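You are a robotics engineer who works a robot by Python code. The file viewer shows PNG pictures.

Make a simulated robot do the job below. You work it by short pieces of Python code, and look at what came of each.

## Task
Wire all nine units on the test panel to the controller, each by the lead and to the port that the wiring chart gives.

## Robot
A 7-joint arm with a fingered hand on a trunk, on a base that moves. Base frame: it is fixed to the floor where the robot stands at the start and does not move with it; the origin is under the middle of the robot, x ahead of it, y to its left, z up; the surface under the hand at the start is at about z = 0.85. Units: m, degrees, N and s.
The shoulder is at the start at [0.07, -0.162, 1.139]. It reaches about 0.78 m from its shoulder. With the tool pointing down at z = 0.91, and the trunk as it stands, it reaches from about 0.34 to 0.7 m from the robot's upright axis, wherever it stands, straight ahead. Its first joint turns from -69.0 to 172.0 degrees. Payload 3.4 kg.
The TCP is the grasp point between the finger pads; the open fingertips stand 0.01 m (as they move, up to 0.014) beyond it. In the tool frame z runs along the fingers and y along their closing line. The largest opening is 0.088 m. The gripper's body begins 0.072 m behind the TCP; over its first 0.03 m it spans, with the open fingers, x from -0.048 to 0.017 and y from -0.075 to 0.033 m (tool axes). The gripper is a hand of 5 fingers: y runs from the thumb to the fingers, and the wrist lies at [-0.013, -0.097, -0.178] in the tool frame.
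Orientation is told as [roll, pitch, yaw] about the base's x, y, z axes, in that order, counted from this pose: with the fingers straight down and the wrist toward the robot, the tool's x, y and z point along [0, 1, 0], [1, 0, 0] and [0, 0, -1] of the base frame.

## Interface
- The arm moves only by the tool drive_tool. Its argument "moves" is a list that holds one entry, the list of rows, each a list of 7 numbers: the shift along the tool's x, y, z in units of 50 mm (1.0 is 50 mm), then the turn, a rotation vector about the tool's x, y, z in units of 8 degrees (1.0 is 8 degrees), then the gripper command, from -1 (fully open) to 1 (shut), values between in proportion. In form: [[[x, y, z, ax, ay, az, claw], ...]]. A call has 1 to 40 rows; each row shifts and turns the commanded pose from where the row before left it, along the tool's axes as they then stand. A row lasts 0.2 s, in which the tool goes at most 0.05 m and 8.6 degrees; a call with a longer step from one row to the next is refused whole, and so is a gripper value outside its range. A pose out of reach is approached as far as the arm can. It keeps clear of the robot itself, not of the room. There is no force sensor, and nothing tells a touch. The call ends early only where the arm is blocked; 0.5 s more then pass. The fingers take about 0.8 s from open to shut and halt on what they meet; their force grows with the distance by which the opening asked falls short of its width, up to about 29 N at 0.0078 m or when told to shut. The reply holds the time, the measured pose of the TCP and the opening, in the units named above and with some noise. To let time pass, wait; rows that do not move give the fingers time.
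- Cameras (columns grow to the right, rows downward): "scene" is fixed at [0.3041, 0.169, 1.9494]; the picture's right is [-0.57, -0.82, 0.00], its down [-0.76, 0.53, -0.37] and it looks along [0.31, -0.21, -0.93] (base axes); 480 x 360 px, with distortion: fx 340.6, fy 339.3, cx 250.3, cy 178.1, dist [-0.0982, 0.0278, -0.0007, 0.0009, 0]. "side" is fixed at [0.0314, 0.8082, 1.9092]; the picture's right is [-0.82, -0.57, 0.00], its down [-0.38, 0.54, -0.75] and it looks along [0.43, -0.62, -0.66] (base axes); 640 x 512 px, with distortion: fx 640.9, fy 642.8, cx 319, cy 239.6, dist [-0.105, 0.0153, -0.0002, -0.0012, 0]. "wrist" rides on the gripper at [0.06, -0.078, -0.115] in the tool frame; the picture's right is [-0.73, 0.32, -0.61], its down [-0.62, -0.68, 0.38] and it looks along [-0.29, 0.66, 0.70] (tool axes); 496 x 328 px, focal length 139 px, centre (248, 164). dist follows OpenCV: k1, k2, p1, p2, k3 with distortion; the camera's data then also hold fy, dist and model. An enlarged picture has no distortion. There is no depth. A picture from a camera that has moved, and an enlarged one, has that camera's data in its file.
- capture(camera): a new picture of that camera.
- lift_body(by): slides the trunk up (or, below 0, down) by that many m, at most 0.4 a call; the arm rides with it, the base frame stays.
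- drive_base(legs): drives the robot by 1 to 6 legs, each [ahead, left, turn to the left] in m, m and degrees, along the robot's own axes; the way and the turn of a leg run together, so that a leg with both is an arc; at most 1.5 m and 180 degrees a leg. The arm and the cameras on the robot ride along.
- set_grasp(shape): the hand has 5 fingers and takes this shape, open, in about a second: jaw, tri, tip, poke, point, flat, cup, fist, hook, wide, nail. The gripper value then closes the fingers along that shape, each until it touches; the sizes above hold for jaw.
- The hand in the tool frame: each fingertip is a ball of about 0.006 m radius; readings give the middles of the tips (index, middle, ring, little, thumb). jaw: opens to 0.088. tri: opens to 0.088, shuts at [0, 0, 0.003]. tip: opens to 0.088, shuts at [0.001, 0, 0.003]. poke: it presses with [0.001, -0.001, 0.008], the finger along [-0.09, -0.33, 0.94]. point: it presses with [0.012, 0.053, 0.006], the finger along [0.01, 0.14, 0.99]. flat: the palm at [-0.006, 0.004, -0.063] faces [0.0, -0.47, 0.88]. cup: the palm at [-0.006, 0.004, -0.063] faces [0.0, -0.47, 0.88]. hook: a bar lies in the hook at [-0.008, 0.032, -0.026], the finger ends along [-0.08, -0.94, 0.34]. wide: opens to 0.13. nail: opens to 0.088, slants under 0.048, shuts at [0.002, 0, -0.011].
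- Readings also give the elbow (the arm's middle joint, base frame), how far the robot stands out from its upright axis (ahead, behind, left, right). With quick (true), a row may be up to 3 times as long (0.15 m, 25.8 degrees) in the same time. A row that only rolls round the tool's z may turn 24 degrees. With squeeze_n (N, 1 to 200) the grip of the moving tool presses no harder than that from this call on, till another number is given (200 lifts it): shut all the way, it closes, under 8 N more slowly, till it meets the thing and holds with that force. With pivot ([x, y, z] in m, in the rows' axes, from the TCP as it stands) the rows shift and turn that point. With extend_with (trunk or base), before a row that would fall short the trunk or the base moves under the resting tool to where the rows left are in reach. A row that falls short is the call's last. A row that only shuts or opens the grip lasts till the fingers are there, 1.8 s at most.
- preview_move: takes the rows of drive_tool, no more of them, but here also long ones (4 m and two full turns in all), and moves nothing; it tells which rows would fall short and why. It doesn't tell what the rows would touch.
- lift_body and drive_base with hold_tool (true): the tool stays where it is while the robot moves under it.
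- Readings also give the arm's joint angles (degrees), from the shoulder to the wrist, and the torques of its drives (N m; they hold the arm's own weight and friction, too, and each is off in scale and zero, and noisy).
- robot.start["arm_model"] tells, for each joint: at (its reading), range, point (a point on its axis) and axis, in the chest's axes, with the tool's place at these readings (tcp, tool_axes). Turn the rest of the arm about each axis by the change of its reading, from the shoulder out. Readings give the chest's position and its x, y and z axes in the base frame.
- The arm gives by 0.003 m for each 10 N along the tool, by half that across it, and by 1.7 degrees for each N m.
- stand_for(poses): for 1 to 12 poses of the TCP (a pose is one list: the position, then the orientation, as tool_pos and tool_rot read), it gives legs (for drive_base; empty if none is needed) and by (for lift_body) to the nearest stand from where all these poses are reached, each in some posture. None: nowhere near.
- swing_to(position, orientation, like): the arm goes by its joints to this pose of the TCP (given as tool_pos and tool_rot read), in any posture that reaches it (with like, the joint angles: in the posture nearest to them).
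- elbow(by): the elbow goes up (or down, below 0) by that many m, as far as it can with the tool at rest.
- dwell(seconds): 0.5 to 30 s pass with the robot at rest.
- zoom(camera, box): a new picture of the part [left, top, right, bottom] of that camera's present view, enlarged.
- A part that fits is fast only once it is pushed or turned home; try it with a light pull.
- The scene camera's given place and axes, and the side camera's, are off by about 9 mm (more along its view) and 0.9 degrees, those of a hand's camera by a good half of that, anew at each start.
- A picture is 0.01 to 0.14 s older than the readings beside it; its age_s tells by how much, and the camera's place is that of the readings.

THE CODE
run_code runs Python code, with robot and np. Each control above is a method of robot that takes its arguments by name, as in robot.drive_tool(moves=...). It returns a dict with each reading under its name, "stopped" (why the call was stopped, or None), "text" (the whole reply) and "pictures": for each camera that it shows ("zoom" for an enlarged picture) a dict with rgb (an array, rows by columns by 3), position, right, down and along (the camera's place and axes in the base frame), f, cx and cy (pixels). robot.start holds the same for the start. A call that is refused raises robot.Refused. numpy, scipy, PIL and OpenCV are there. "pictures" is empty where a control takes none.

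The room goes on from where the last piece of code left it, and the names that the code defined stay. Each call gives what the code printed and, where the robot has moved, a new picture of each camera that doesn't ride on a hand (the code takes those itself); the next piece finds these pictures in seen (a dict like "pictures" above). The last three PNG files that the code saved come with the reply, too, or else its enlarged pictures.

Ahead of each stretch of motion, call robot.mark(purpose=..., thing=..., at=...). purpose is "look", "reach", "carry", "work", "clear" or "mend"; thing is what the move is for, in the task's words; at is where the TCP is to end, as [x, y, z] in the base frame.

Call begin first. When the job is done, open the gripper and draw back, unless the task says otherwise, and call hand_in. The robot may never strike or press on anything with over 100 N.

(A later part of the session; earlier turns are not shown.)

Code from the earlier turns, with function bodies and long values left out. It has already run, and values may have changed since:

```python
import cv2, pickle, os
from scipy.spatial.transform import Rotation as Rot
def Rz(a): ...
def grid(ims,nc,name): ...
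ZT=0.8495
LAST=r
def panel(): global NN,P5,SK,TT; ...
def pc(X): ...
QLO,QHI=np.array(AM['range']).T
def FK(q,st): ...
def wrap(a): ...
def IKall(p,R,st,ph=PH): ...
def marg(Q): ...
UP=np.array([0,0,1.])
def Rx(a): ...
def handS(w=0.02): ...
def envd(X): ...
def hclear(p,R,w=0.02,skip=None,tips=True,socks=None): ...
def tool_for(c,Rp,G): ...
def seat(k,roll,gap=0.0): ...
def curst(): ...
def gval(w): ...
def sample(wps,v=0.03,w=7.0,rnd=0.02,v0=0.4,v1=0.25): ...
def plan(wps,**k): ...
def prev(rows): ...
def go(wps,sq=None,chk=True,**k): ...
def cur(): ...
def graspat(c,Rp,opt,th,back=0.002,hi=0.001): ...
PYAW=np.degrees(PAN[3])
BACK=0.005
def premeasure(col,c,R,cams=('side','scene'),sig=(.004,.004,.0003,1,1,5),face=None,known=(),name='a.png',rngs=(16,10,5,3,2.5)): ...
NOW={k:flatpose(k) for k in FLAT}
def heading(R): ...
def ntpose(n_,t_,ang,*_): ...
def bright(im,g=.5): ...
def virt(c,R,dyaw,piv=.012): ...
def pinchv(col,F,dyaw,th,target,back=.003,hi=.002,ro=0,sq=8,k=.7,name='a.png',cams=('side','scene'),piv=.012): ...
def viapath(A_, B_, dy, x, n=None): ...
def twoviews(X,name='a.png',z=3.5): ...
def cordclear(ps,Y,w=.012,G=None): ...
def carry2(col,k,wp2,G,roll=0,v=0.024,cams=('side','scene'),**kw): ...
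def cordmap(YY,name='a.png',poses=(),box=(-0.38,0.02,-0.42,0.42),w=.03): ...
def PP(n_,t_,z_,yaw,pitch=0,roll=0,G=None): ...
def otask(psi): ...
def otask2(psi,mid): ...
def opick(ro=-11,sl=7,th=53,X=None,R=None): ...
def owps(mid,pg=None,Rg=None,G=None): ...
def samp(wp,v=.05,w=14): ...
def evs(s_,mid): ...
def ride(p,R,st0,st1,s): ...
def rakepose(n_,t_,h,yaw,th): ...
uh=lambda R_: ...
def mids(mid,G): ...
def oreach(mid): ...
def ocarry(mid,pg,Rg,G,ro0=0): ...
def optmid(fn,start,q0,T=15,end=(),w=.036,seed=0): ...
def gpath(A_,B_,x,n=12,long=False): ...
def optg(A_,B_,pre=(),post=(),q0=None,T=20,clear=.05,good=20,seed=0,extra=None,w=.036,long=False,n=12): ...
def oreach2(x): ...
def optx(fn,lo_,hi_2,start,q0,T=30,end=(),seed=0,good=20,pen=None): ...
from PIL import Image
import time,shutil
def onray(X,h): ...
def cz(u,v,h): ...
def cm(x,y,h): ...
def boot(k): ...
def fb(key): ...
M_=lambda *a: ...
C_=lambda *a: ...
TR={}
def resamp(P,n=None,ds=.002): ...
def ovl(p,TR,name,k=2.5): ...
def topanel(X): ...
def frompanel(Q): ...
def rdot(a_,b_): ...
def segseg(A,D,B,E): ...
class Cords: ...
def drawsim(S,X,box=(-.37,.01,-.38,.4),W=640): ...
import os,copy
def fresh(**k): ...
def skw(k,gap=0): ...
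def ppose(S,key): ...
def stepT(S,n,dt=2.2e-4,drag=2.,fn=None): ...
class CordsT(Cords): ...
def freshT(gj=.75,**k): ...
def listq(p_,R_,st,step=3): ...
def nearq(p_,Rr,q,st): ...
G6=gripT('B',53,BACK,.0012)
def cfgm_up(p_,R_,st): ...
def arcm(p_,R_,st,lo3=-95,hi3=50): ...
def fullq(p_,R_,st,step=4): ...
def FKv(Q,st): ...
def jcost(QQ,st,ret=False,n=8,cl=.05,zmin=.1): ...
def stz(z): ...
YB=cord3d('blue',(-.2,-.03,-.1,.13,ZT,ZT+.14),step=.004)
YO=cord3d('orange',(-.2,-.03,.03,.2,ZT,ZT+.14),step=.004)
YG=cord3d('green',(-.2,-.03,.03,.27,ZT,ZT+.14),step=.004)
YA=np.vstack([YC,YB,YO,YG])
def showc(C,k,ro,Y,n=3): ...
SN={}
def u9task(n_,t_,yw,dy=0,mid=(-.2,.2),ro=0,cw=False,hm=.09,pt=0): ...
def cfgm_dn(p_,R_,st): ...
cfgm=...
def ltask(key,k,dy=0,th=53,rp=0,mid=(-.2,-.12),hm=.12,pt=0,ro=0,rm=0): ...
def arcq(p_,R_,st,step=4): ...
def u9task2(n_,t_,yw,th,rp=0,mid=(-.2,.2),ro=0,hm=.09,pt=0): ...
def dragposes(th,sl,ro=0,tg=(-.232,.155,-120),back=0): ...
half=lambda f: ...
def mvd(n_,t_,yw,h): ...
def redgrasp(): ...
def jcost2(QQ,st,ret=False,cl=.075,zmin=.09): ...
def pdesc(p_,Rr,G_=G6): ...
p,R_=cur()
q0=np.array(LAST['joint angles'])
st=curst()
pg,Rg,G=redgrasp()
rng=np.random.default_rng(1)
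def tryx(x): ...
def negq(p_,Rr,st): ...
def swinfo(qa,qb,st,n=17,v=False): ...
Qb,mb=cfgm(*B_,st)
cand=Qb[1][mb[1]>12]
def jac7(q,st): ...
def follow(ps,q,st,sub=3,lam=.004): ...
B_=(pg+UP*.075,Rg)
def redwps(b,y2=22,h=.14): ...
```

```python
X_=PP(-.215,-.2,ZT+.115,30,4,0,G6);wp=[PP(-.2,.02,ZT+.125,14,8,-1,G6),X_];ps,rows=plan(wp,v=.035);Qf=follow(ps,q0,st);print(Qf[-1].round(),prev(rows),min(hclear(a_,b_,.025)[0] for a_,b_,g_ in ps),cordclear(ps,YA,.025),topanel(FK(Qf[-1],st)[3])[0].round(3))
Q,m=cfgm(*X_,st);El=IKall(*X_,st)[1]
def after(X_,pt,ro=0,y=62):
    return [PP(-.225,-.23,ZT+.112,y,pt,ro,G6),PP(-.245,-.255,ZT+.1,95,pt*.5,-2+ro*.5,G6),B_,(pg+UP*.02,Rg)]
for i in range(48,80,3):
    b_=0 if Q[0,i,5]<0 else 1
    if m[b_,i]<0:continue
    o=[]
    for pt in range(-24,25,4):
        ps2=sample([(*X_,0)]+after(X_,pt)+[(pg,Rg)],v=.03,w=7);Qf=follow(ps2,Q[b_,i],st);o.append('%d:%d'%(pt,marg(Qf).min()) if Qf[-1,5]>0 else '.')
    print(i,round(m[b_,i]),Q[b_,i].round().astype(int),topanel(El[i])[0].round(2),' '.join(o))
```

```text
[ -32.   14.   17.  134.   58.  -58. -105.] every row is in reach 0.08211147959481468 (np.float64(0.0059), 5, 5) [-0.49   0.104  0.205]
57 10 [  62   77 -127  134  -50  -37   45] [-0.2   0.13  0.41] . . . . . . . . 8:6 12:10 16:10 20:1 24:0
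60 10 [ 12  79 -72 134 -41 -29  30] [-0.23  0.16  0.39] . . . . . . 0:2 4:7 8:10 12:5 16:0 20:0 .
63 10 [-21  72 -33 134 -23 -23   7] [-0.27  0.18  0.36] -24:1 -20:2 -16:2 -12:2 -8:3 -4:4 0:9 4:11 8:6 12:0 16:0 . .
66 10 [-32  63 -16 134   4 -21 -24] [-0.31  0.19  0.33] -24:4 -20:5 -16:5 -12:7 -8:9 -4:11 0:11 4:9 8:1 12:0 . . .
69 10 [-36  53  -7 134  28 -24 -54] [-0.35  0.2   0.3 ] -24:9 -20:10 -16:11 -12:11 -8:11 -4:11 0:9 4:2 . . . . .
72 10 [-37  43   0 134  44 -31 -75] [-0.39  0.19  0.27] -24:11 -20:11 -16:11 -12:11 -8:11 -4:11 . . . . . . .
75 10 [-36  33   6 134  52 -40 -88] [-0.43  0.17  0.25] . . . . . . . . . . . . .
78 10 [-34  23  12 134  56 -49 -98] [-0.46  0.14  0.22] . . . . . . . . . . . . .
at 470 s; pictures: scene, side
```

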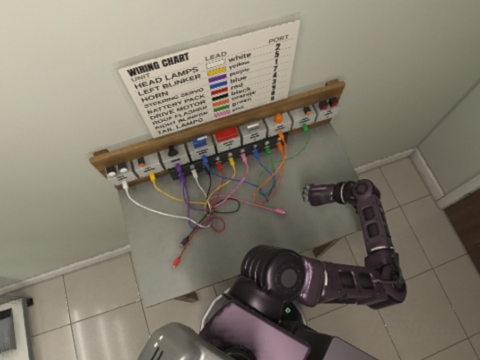

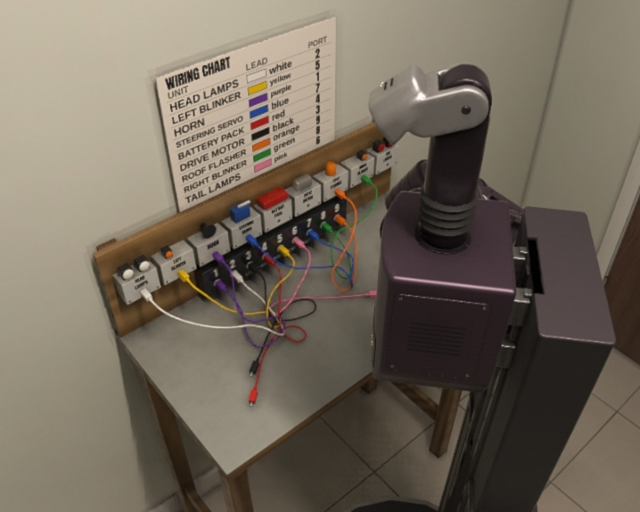

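```python
def redwps(x):
    return [PP(x[0],x[1],ZT+x[2],x[3],x[4],x[5],G6),PP(x[6],x[7],ZT+x[8],x[9],x[10],x[11],G6),PP(x[12],x[13],ZT+x[14],x[15],x[16],x[17],G6),B_,(pg+UP*.02,Rg)]
def evx(x):
    wp=redwps(x);ps=sample([(p,R_,0)]+wp+[(pg,Rg)],v=.04,w=8,rnd=.04);Qf=follow(ps,q0,st,sub=2);L=sum(np.linalg.norm(a_[0]-b_[0]) for a_,b_ in zip(ps,ps[1:]))
    cl=min(hclear(a_,b_,.025)[0] for a_,b_,g_ in ps[:-5:2]);ok=Qf[-1,5]>0 and marg(Qf[-1])>3
    return (100+min(marg(Qf).min(),12) if ok else -np.abs(Qf[:,5]).min())-1000*max(0,.07-cl)-15*L-.4*len(ps),ok,L,len(ps),marg(Qf).min()
x0=np.array([-.19,0,.115,22,8,3,-.18,-.2,.11,30,5,5,-.2,-.28,.11,70,-10,5]);sc=np.array([.03,.04,.015,14,14,14]*3);pop=[(evx(x0),x0)];t0=time.time()
while time.time()-t0<70:
    x=pop[rng.integers(min(3,len(pop)))][1]+rng.normal(size=18)*sc*rng.choice([.3,.7]);x[[2,8,14]]=np.clip(x[[2,8,14]],.1,.2);pop.append((evx(x),x));pop.sort(key=lambda a_:-a_[0][0])
print(len(pop))
for e,x in pop[:3]:
    ps,rows=plan(redwps(x)+[(pg,Rg)],v=.04,w=8,rnd=.04);print(np.round(e,2),x.round(2),prev(rows)[:120])
```

```text
961
[88.63  1.    0.57 31.    9.59] [ -0.18   0.04   0.11  10.06  10.18   0.71  -0.18  -0.17   0.12   5.76 -10.04  -2.37  -0.2   -0.16   0.15  43.45 -43.58 -31.55] every row is in reach
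[88.34  1.    0.61 31.    9.83] [ -0.16   0.     0.1   29.83   6.24  -2.85  -0.13  -0.17   0.15  14.47   7.71  -0.8   -0.22  -0.21   0.13  57.1  -40.07 -32.28] every row is in reach
[88.23  1.    0.61 31.    9.85] [ -0.15  -0.     0.1   15.33  11.67   6.8   -0.2   -0.18   0.12   3.74  -7.35   6.79  -0.21  -0.14   0.14  30.32 -39.04 -14.92] every row is in reach
at 470 s; pictures: scene, side
```

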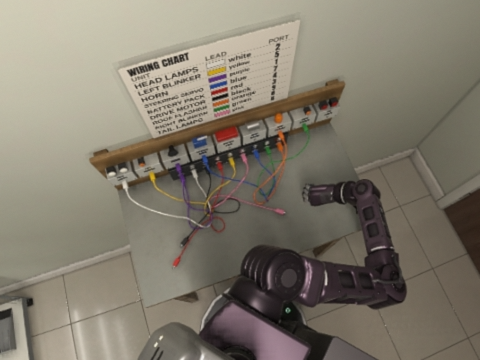

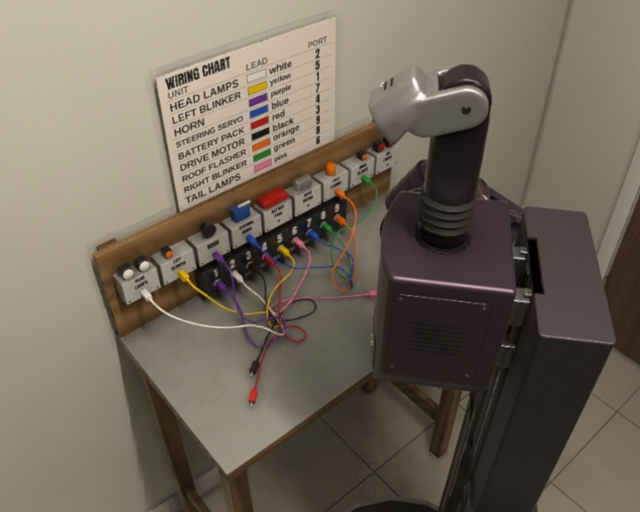

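```python
YC=np.vstack([resamp(TR[k],ds=.004)[0] for k in ('white','purple','yellow')]);YA=np.vstack([YC,YB,YO,YG])
for e,x in pop[:4]:
    x=x.copy();x[2]=max(x[2],.125);ps,rows=plan(redwps(x)+[(pg,Rg)],v=.04,w=8,rnd=.04);Qf=follow(ps,q0,st)
    rob_=[prev(plan(redwps(x+rng.normal(size=18)*np.array([.003,.003,.003,2,2,2]*3))+[(pg,Rg)],v=.04,w=8,rnd=.04)[1]).startswith('every') for _ in range(4)]
    print(prev(rows)[:30],rob_,[int(cordclear([a_],YA,.025)[0]*1e3) for a_ in ps],np.abs(np.diff(Qf,axis=0)).max().round(),round(min(envd(FKv(Qf,st)[3])),3))
x=pop[0][1].copy();x[2]=max(x[2],.125);ps,rows=plan(redwps(x)+[(pg,Rg)],v=.04,w=8,rnd=.04);print(follow(ps,q0,st)[::2].round())
cordmap({k:resamp(TR[k],ds=.004)[0] for k in ('white','purple','yellow','red','black')},'a.png',poses=[(pg,Rg)],box=(-.33,.02,-.4,.05),w=.025)
```

```text
every row is in reach [True, True, True, True] [71, 49, 20, 0, -1, 2, 39, 74, 60, 55, 58, 63, 67, 72, 76, 68, 56, 47, 43, 45, 47, 56, 70, 71, 62, 38, 17, 5, 3, -1, -9] 29.0 0.194
every row is in reach [True, True, True, True] [70, 49, 18, -3, -7, 8, 40, 50, 58, 57, 59, 64, 70, 73, 76, 77, 75, 64, 54, 48, 49, 58, 68, 66, 56, 35, 17, 5, 3, 0, -9] 26.0 0.188
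every row is in reach [True, True, True, True] [69, 46, 18, -4, -7, 7, 29, 58, 67, 62, 63, 70, 76, 80, 83, 81, 66, 52, 41, 36, 34, 42, 57, 67, 64, 42, 18, 4, 3, -1, -9] 26.0 0.207
every row is in reach [True, True, True, True] [70, 49, 21, -1, -2, 1, 36, 68, 66, 59, 62, 65, 69, 73, 77, 80, 74, 65, 56, 51, 52, 60, 71, 67, 57, 36, 17, 5, 3, -1, -9] 28.0 0.186
[[ -57.   17.   62.   97.  108.  -66. -143.]
 [ -56.   16.   58.  111.  103.  -60. -131.]
 [ -54.   17.   50.  123.   93.  -53. -119.]
 [ -48.   12.   38.  132.   72.  -45. -110.]
 [ -38.    0.   26.  135.   51.  -42. -110.]
 [ -39.    1.   16.  131.   49.  -27. -125.]
 [ -45.   19.    5.  127.   58.   -5. -138.]
 [ -46.   37.   -6.  123.   53.   15. -139.]
 [ -45.   52.  -11.  123.   51.   15. -134.]
 [ -35.   68.  -23.  123.   50.   13. -124.]
 [   7.   79.  -64.  120.   25.   12.  -88.]
 [  52.   76. -106.  115.  -17.   19.  -39.]
 [  67.   67. -117.  108.  -30.   33.  -20.]
 [  72.   56. -120.   97.  -31.   49.  -15.]
 [  67.   44. -120.   81.  -29.   60.  -18.]
 [  61.   40. -118.   72.  -28.   62.  -23.]]
at 470 s; pictures: scene, side, a.png
```

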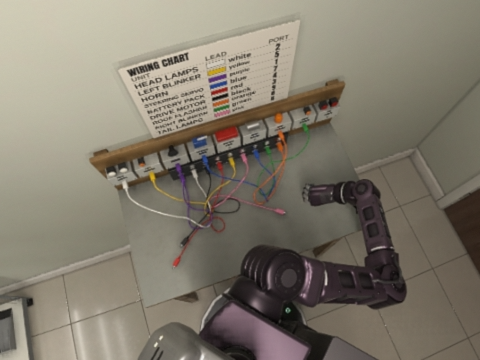

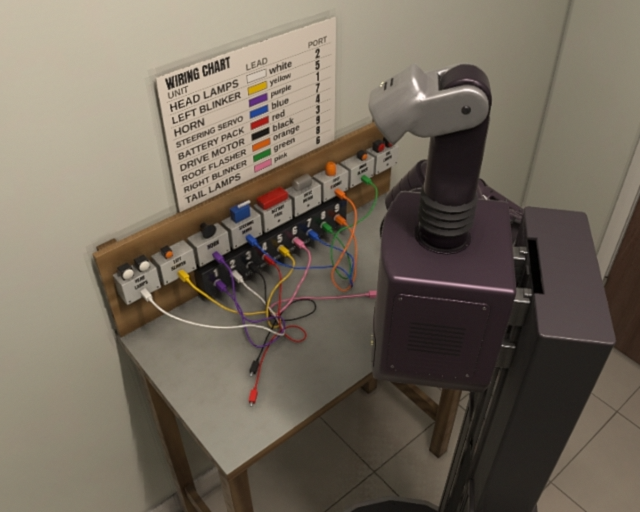

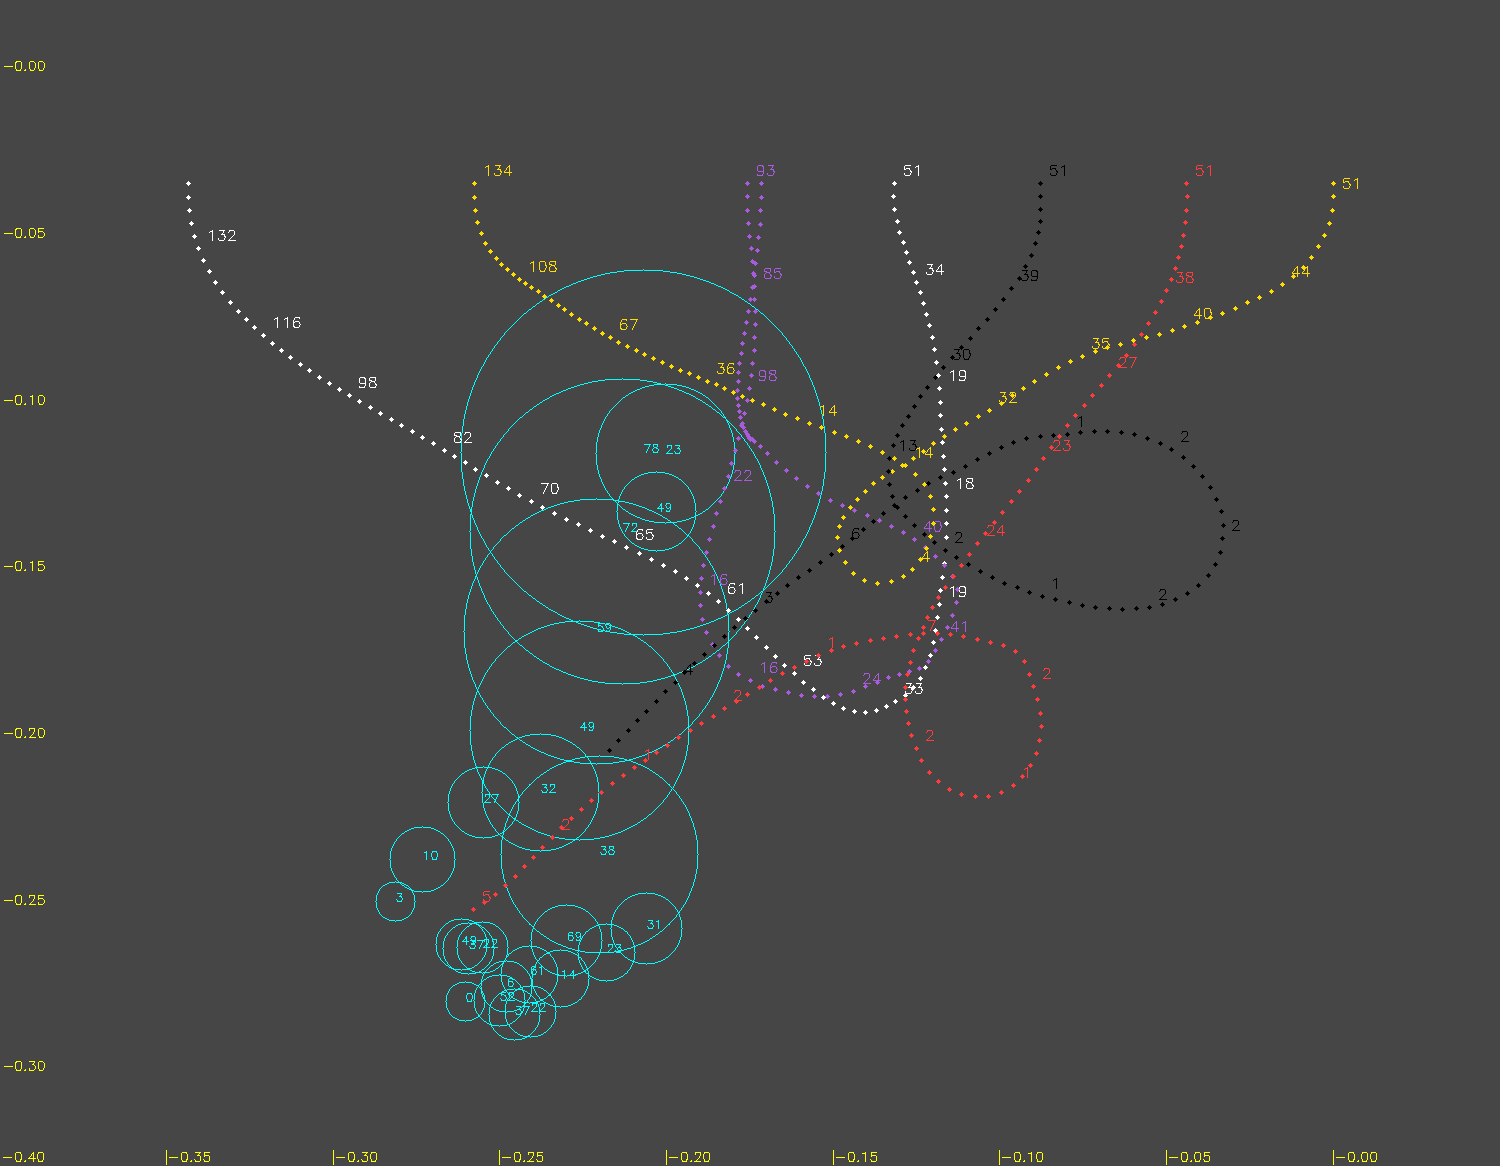

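```python
x[0]=-.19;x[2]=.13;wpR=redwps(x);wpR[-2]=(*wpR[-2],gval(.024));print(prev(plan(wpR+[(pg,Rg)],v=.04,w=7.5,rnd=.04)[1]))
robot.mark(purpose='reach',thing='free plug of the red lead',at=[float(a) for a in pg])
if go(wpR,v=.04,w=7.5,rnd=.04):F=premeasure('red',*NOW[('red',1)]);twoviews(ntpose(-.17,-.2,0)[0],'b.png',z=4)
```

```text
every row is in reach
t 477.7 stop None pos [0.5656, 0.2697, 0.8821] rot [-52.9, 3.9, -161.3] w 0.0254 q [57.1, 44.8, -106.1, 77.5, -39.3, 63.6, -13.7] base [0.2039, 0.2209, 25.4] chest z 1.3247
err n,t,z mm [ 0.28 -0.12 -0.6 ] rot [-0.19 -0.   -0.16]
cam shift [ 0.82 -1.05  0.79] sd [0.3  0.26 0.57] face [(0, None)]
plug [('wrist', 115, 0.23), ('side', 132, 0.14), ('scene', 57, 0.13)] sd [0.09 0.09 0.19 0.38 0.25 0.13]
plug moved mm [-0.  -0.3 -0.2] turned [-0.4 -0.1  1. ]
at 478 s; pictures: scene, side, a.png, b.png
```

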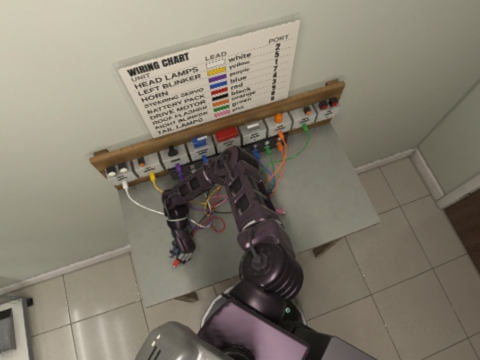

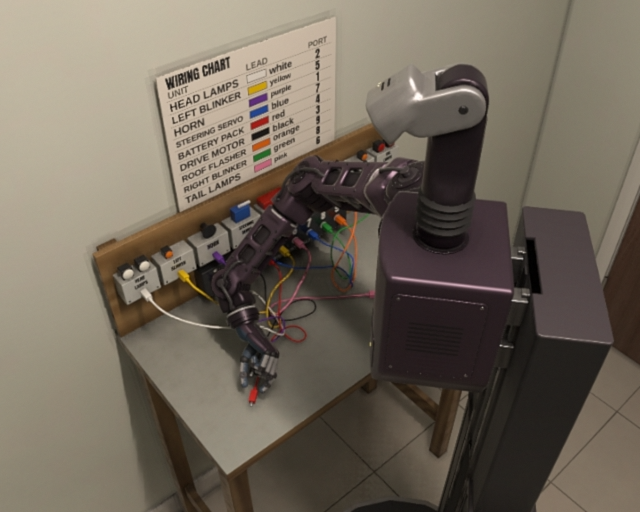

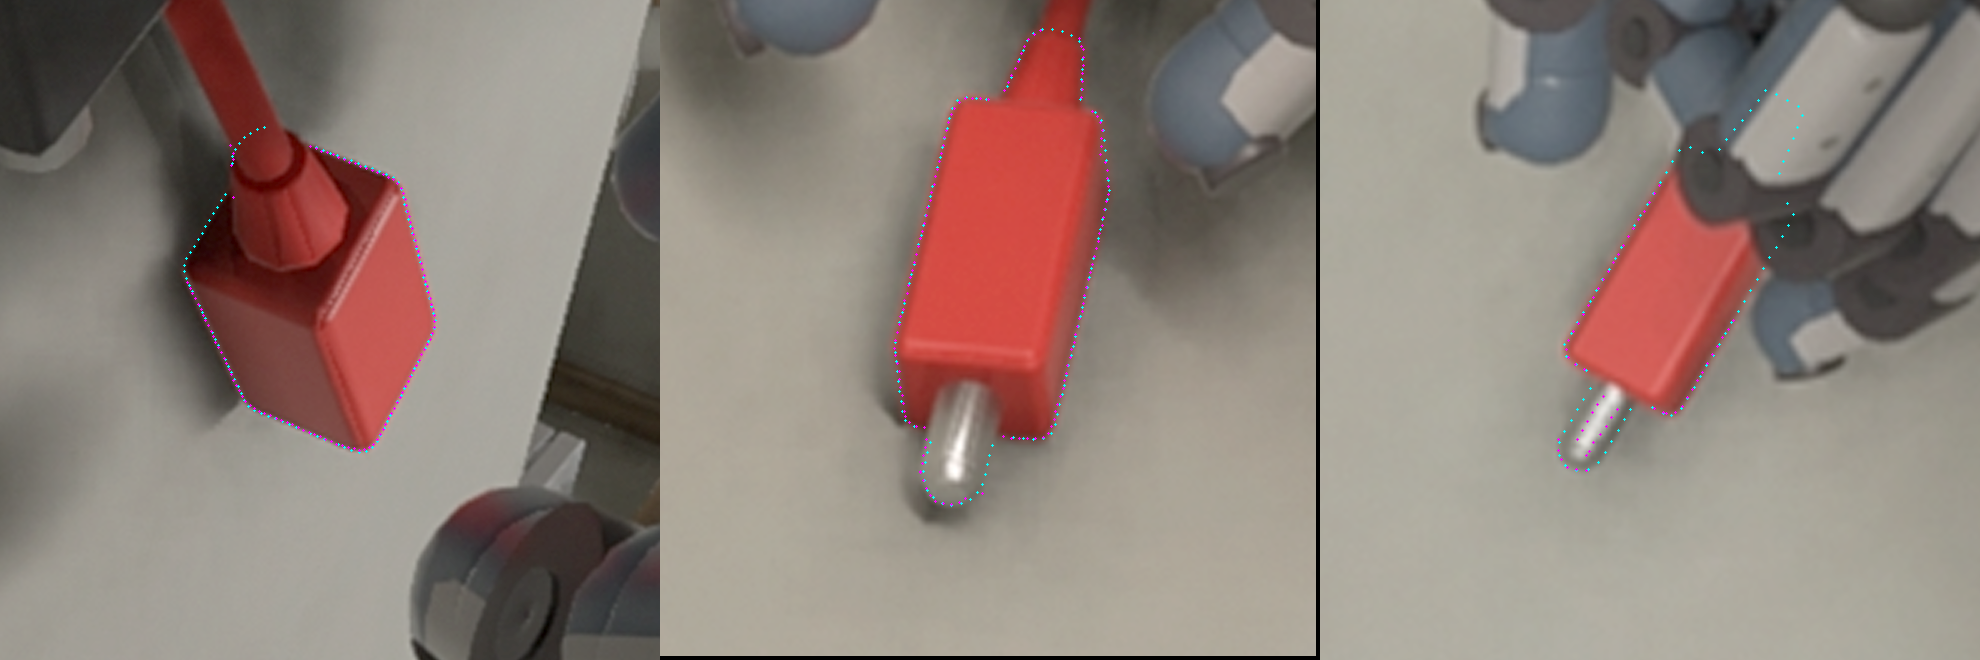

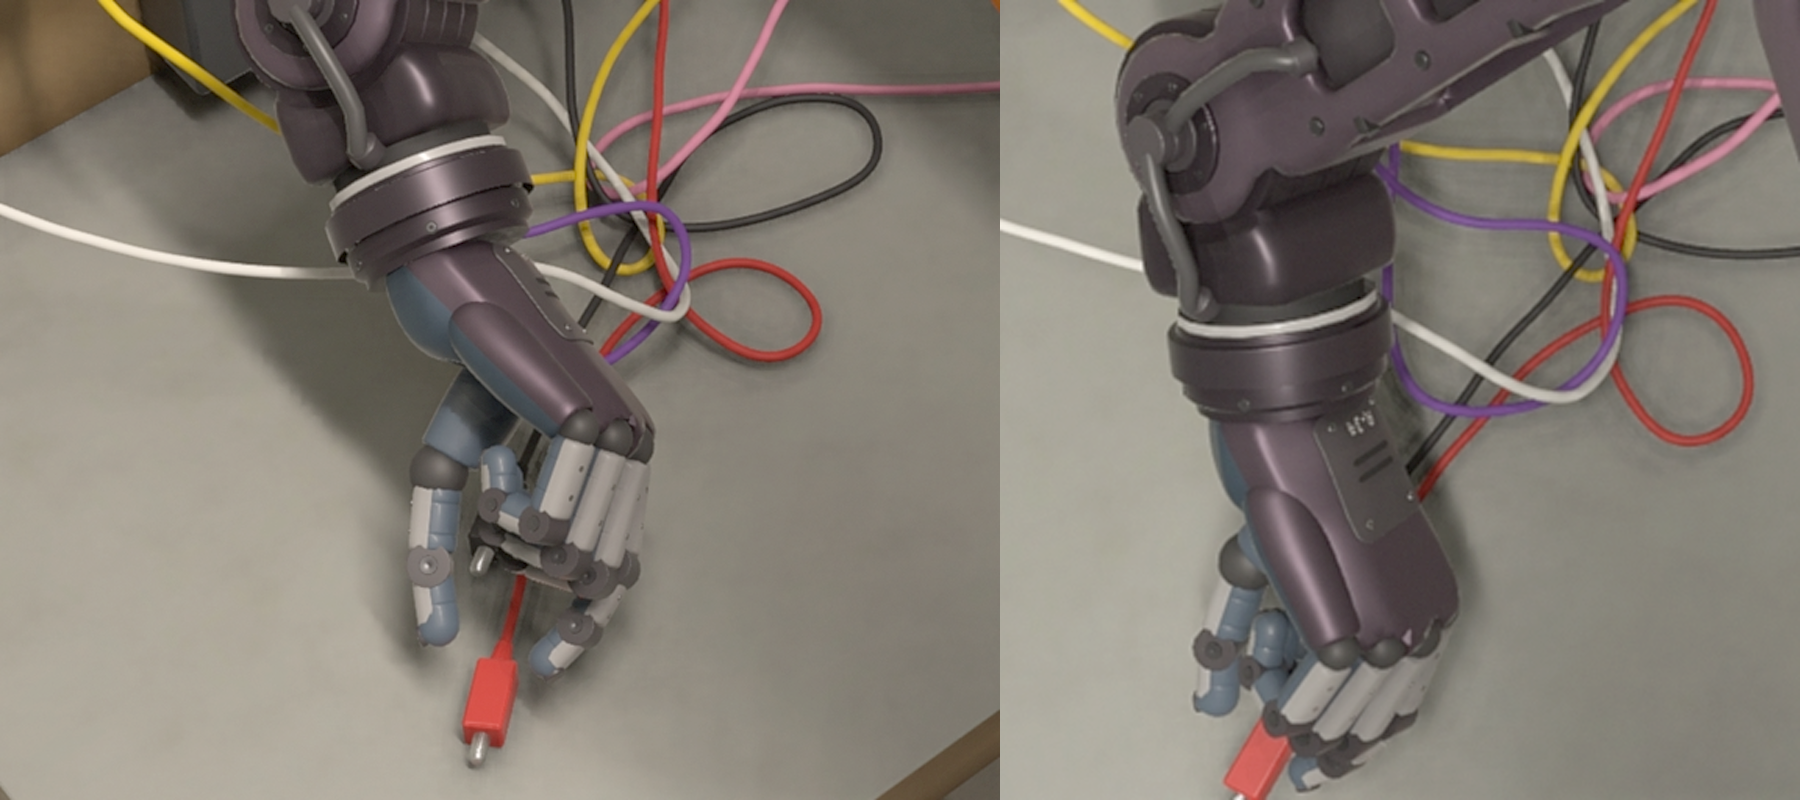

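```python
pg,Rg,G,F2=pinchv('red',F,-8,53,wpR[-1],back=BACK,hi=.0017,ro=-4,piv=.005)
print(pc(F2['c']).round(4),Rot.from_matrix(Rz(-PYAW)@F2['R']).as_euler('xyz',degrees=True).round(1));w_=robot.capture(camera='wrist')['pictures']['wrist'];Image.fromarray(bright(cv2.resize(w_['rgb'],None,fx=2.5,fy=2.5,interpolation=cv2.INTER_CUBIC),.7)).save('b.png')
```

```text
t 481.0 stop None pos [0.5645, 0.2706, 0.8624] rot [-53.2, 4.0, -160.0] w 0.0112 q [54.6, 41.8, -105.5, 71.6, -39.0, 65.6, -17.3] base [0.2039, 0.2209, 25.4] chest z 1.3247
tips [0.0004, 0.0108, 0.0031] [-0.0003, -0.0112, 0.0021]
  guess score 159 yaw 131.6 [-0.2676 -0.2734  0.8585]
  guess score 160 yaw 131.6 [-0.2676 -0.2734  0.8585]
  guess score 161 yaw 131.6 [-0.2676 -0.2734  0.8586]
in hand vs usual mm [-2.1 -0.5 -0.3] turned [-4.2 -0.4  6.6]
[-0.2676 -0.2734  0.8586] [ -8.3  -0.  131.6]
at 481 s; pictures: scene, side, a.png, b.png
```

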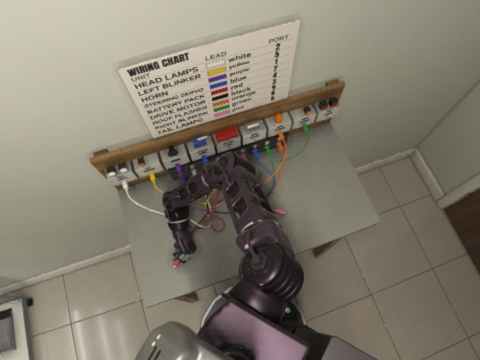

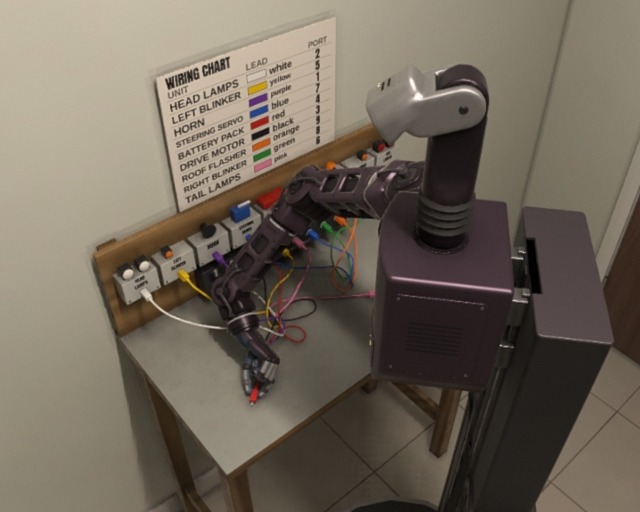

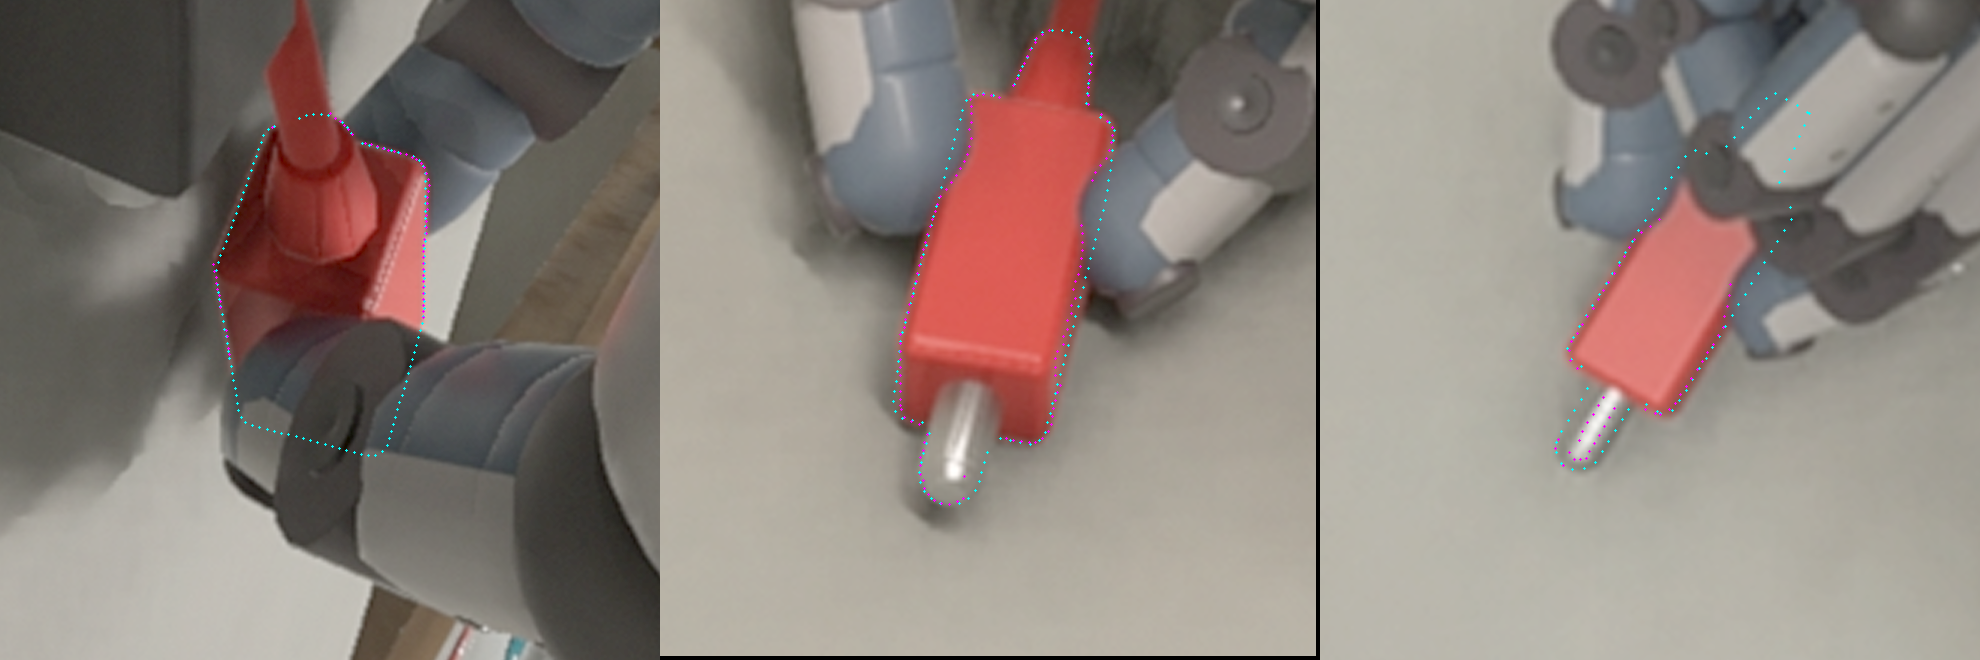

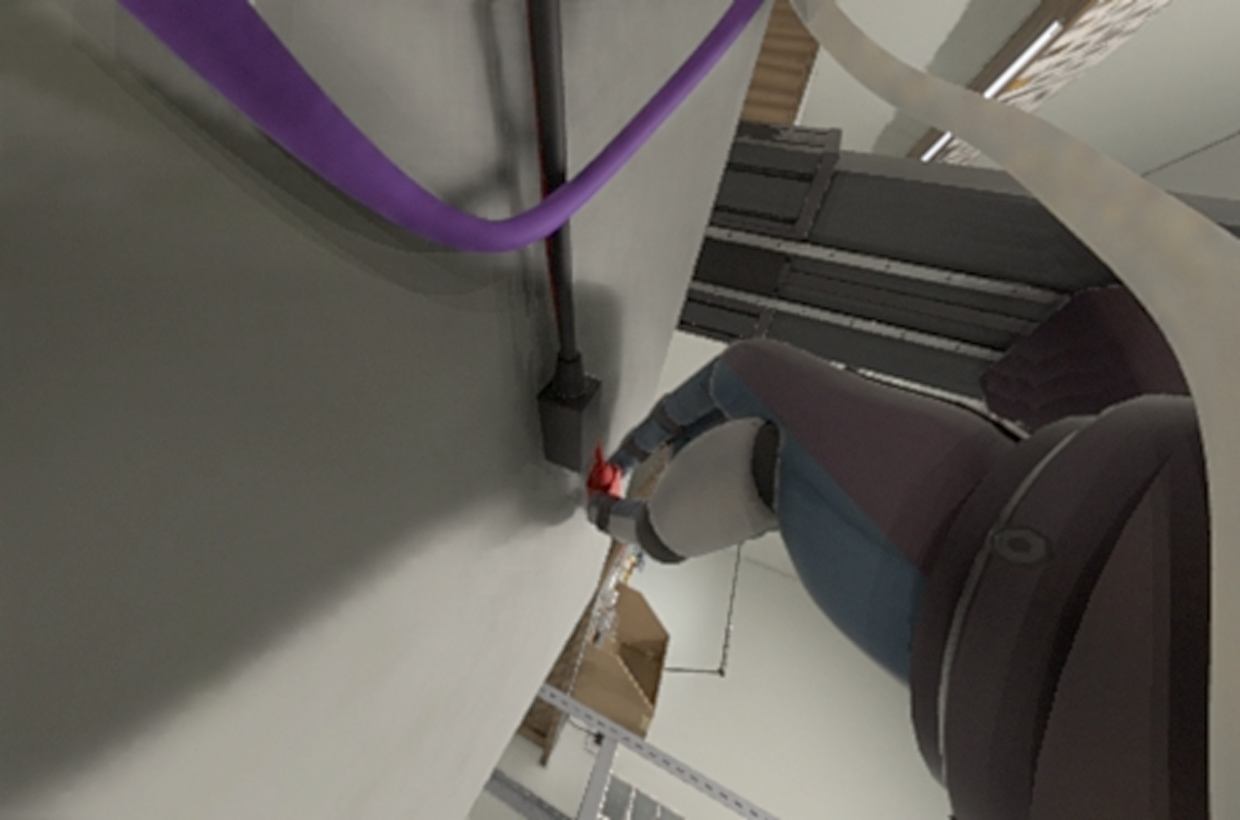

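```python
q0=np.array(LAST['joint angles']);st=curst();G=(G[0],G[1]@Rx(6))
YT=np.vstack([YC,YB,YO,YG])[::2]
def carryfit(k,ro,up0=.065,T=40,pre=(.03,.015),dy=None,lo_=None,hi_3=None,Y=None,good=15,cl0=.03,extra=None,seed=0,A2=None):
    p,R_=cur();q0=np.array(LAST['joint angles']);st=curst();pa,Ra=tool_for(*seat(k,ro,0.019),G);A2=A2 or [(p+UP*up0,R_)];B2=(pa-NN*pre[0]+UP*pre[1],Ra);post=[(pa-NN*.012+UP*.002,Ra),(pa,Ra)];d2=wrap(heading(Ra)-heading(A2[-1][1])) if dy is None else dy;end=tool_for(*seat(k,ro,-.003),G)
    def ev(x):
        wp=A2+viapath(A2[-1],B2,d2,x)+post;ps=sample([(p,R_,0)]+wp+[end],v=.04,w=9);Qf=follow(ps,q0,st,sub=2);m=marg(Qf).min();e=np.linalg.norm(FK(Qf[-1],st)[0]-end[0])
        mid=ps[3:-5];cl=min(hclear(a_,b_,.012)[0] for a_,b_,g_ in mid);cc=cordclear(mid[::2],Y,.012)[0];L=sum(np.linalg.norm(a_[0]-b_[0]) for a_,b_ in zip(ps,ps[1:]));el=envd(FKv(Qf,st)[3]).min()
        return min(m,good)-1000*e-600*max(0,cl0-cl)-300*max(0,.015-cc)-300*max(0,.1-el)-20*L-.3*len(ps)-(extra(ps) if extra else 0),m,cl,cc,L,wp,Qf[-1].round()
    rng=np.random.default_rng(seed);sc=np.array([.05,.05,.03,12,12,8,.015,.015]);pop=[(ev(np.zeros(8)),np.zeros(8))];t0=time.time()
    while time.time()-t0<T:
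        x=pop[rng.integers(min(3,len(pop)))][1]+rng.normal(size=8)*sc*rng.choice([.25,.7]);pop.append((ev(x),x));pop.sort(key=lambda a_:-a_[0][0])
    for e,x in pop[:3]:print(np.round(e[:5],3),e[6],x.round(3),prev(plan(e[5]+[end],v=.03)[1])[:100])
    return [e[5] for e,x in pop[:3]]
C=carryfit('U5',0,Y=YT)
for a_ in C[0]:print(*pdesc(*a_,G))
```

```text
[ 0.358 16.649  0.045  0.031  0.428] [  56.   97. -111.  110.  -58.  -29.   79.] [-0.    -0.007 -0.011 16.408  8.009 -0.19  -0.002  0.009] every row is in reach
[ 0.35  16.644  0.055  0.026  0.428] [  77.   99. -129.  110.  -57.  -26.   74.] [-0.002 -0.011 -0.014  7.949 17.561 -1.701  0.     0.003] every row is in reach
[ 0.349 16.654  0.041  0.031  0.429] [  62.   98. -116.  110.  -58.  -28.   78.] [ 0.005 -0.01  -0.01  18.61   6.327 -0.685 -0.004  0.002] every row is in reach
[-0.267 -0.269  0.075] [132.  -0.  -2.]
[-0.246 -0.234  0.079] [114.   6.  -3.]
[-0.224 -0.205  0.084] [97. 11. -4.]
[-0.201 -0.179  0.091] [81. 14. -5.]
[-0.178 -0.155  0.098] [65. 16. -5.]
[-0.155 -0.13   0.107] [51. 16. -5.]
[-0.132 -0.105  0.117] [37. 15. -4.]
[-0.109 -0.076  0.128] [24. 11. -3.]
[-0.087 -0.042  0.14 ] [12.  7. -2.]
[-0.066 -0.002  0.153] [0. 0. 0.]
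[-0.048 -0.002  0.14 ] [0. 0. 0.]
[-0.036 -0.002  0.138] [0. 0. 0.]
at 481 s; pictures: scene, side
```

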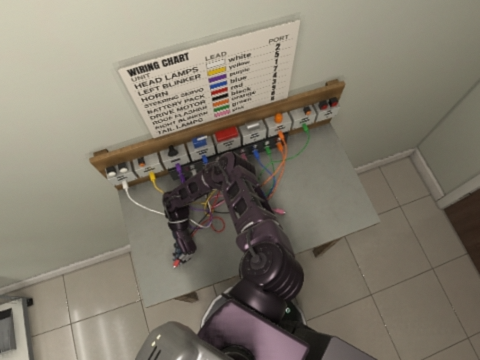

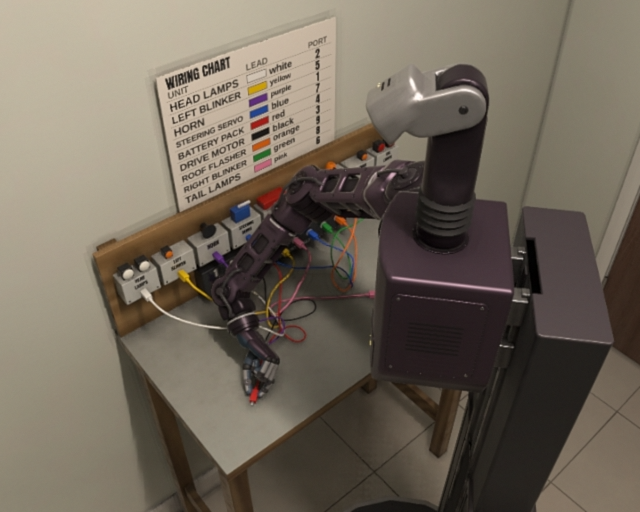

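```python
def tosim(wp,G):
    o=[]
    for a_,b_ in wp:q=topanel(a_+b_@G[0])[0];o.append((*q,pdesc(a_,b_,G)[1][0]))
    return o
S7=copy.deepcopy(SN['c']);S7.move(('pink',0),[(-.22,.097,.006,-127)],v=.05);S7.free(('pink',0));S7.move(('black',1),[(-.211,-.2315,.006,124)],v=.05);S7.free(('black',1));S7.step(1000)
S8=copy.deepcopy(S7);log=[];snap=[];S8.move(('red',1),tosim(C[0],G)+[skw('U5')],v=.1,log=log,snap=snap,every=.05);print(np.round(log,2).T,np.round(ppose(S8,('black',1)),3),np.round(ppose(S8,('pink',0)),3));grid([drawsim(S8,X,(-.33,.01,-.33,.2)) for X in snap[1:]],3,'a.png')
```

```text
[[0.16 0.2  0.1  0.09 0.13 0.17 0.2  0.19 0.19 0.28 0.16]
 [0.15 0.11 0.09 0.09 0.13 0.17 0.19 0.16 0.18 0.16 0.14]] [ -0.212  -0.231   0.006 129.404] [  -0.22     0.096    0.006 -130.69 ]
at 481 s; pictures: a.png
```

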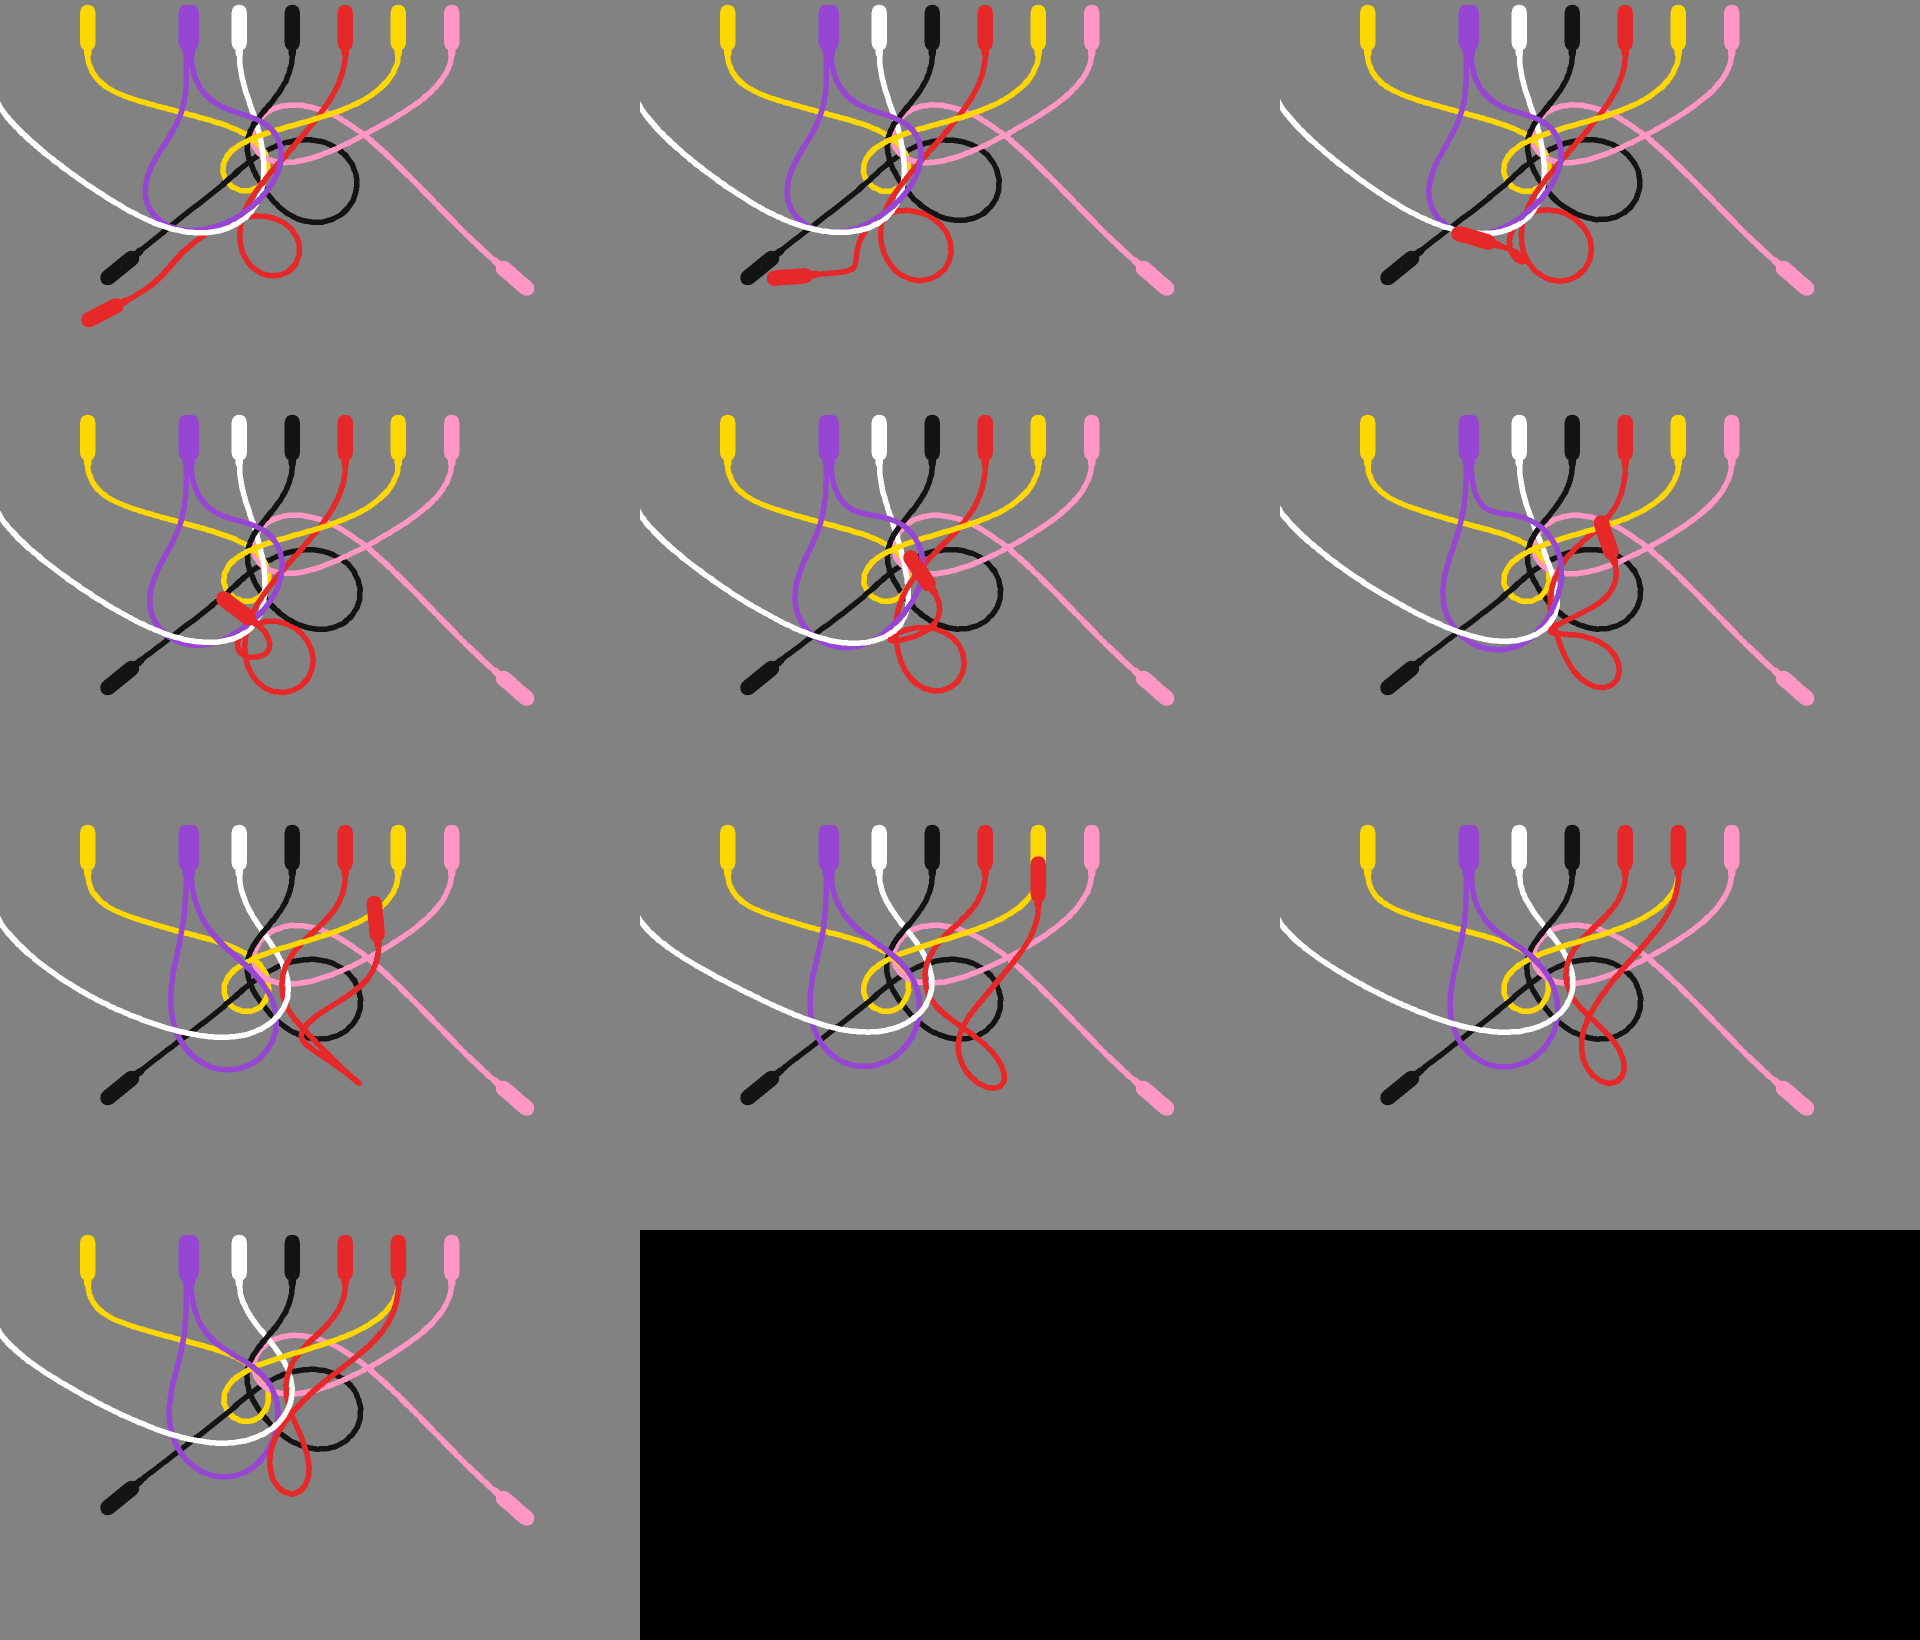

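```python
F=carry2('red','U5',C[0],G,0,v=.026)
```

```text
rows 25 clear 0.0141 sphere 0 row 0 margin 20 [ -27.   23.   43.  114. -120.   49.   86.]
t 487.7 stop None pos [0.7174, -0.0456, 0.9922] rot [-52.8, 2.1, 68.3] w 0.0112 q [19.3, 97.6, -80.5, 114.7, -57.4, -37.4, 79.8] base [0.2039, 0.2209, 25.4] chest z 1.3269
err n,t,z mm [ 1.64 -2.53  0.89] rot [-0.28  0.18  0.08]
cam shift [ 0.19 -1.02  1.47] sd [0.18 0.22 0.07] face [(268, 0.22), (287, 0.58), (312, 0.23), (257, 0.25)]
plug [('wrist', 87, 0.24), ('side', 14, 0.26), ('scene', 19, 0.41), ('wrist', 0, None), ('wrist', 40, 0.3), ('wrist', 70, 0.36)] sd [0.3  0.1  0.1  0.63 0.36 0.51]
tip rel. socket n,t,z mm [-4.01 -0.47  2.81] roll,pitch,yaw [-1.4 -3.1 -5.2]
in hand moved mm [ 3.43  1.16 -0.75] turned [-1.1 -3.2 -5.3] tips [0.0004, 0.0108, 0.0031] [-0.0003, -0.0112, 0.0021]
at 490 s; pictures: scene, side, a.png
```

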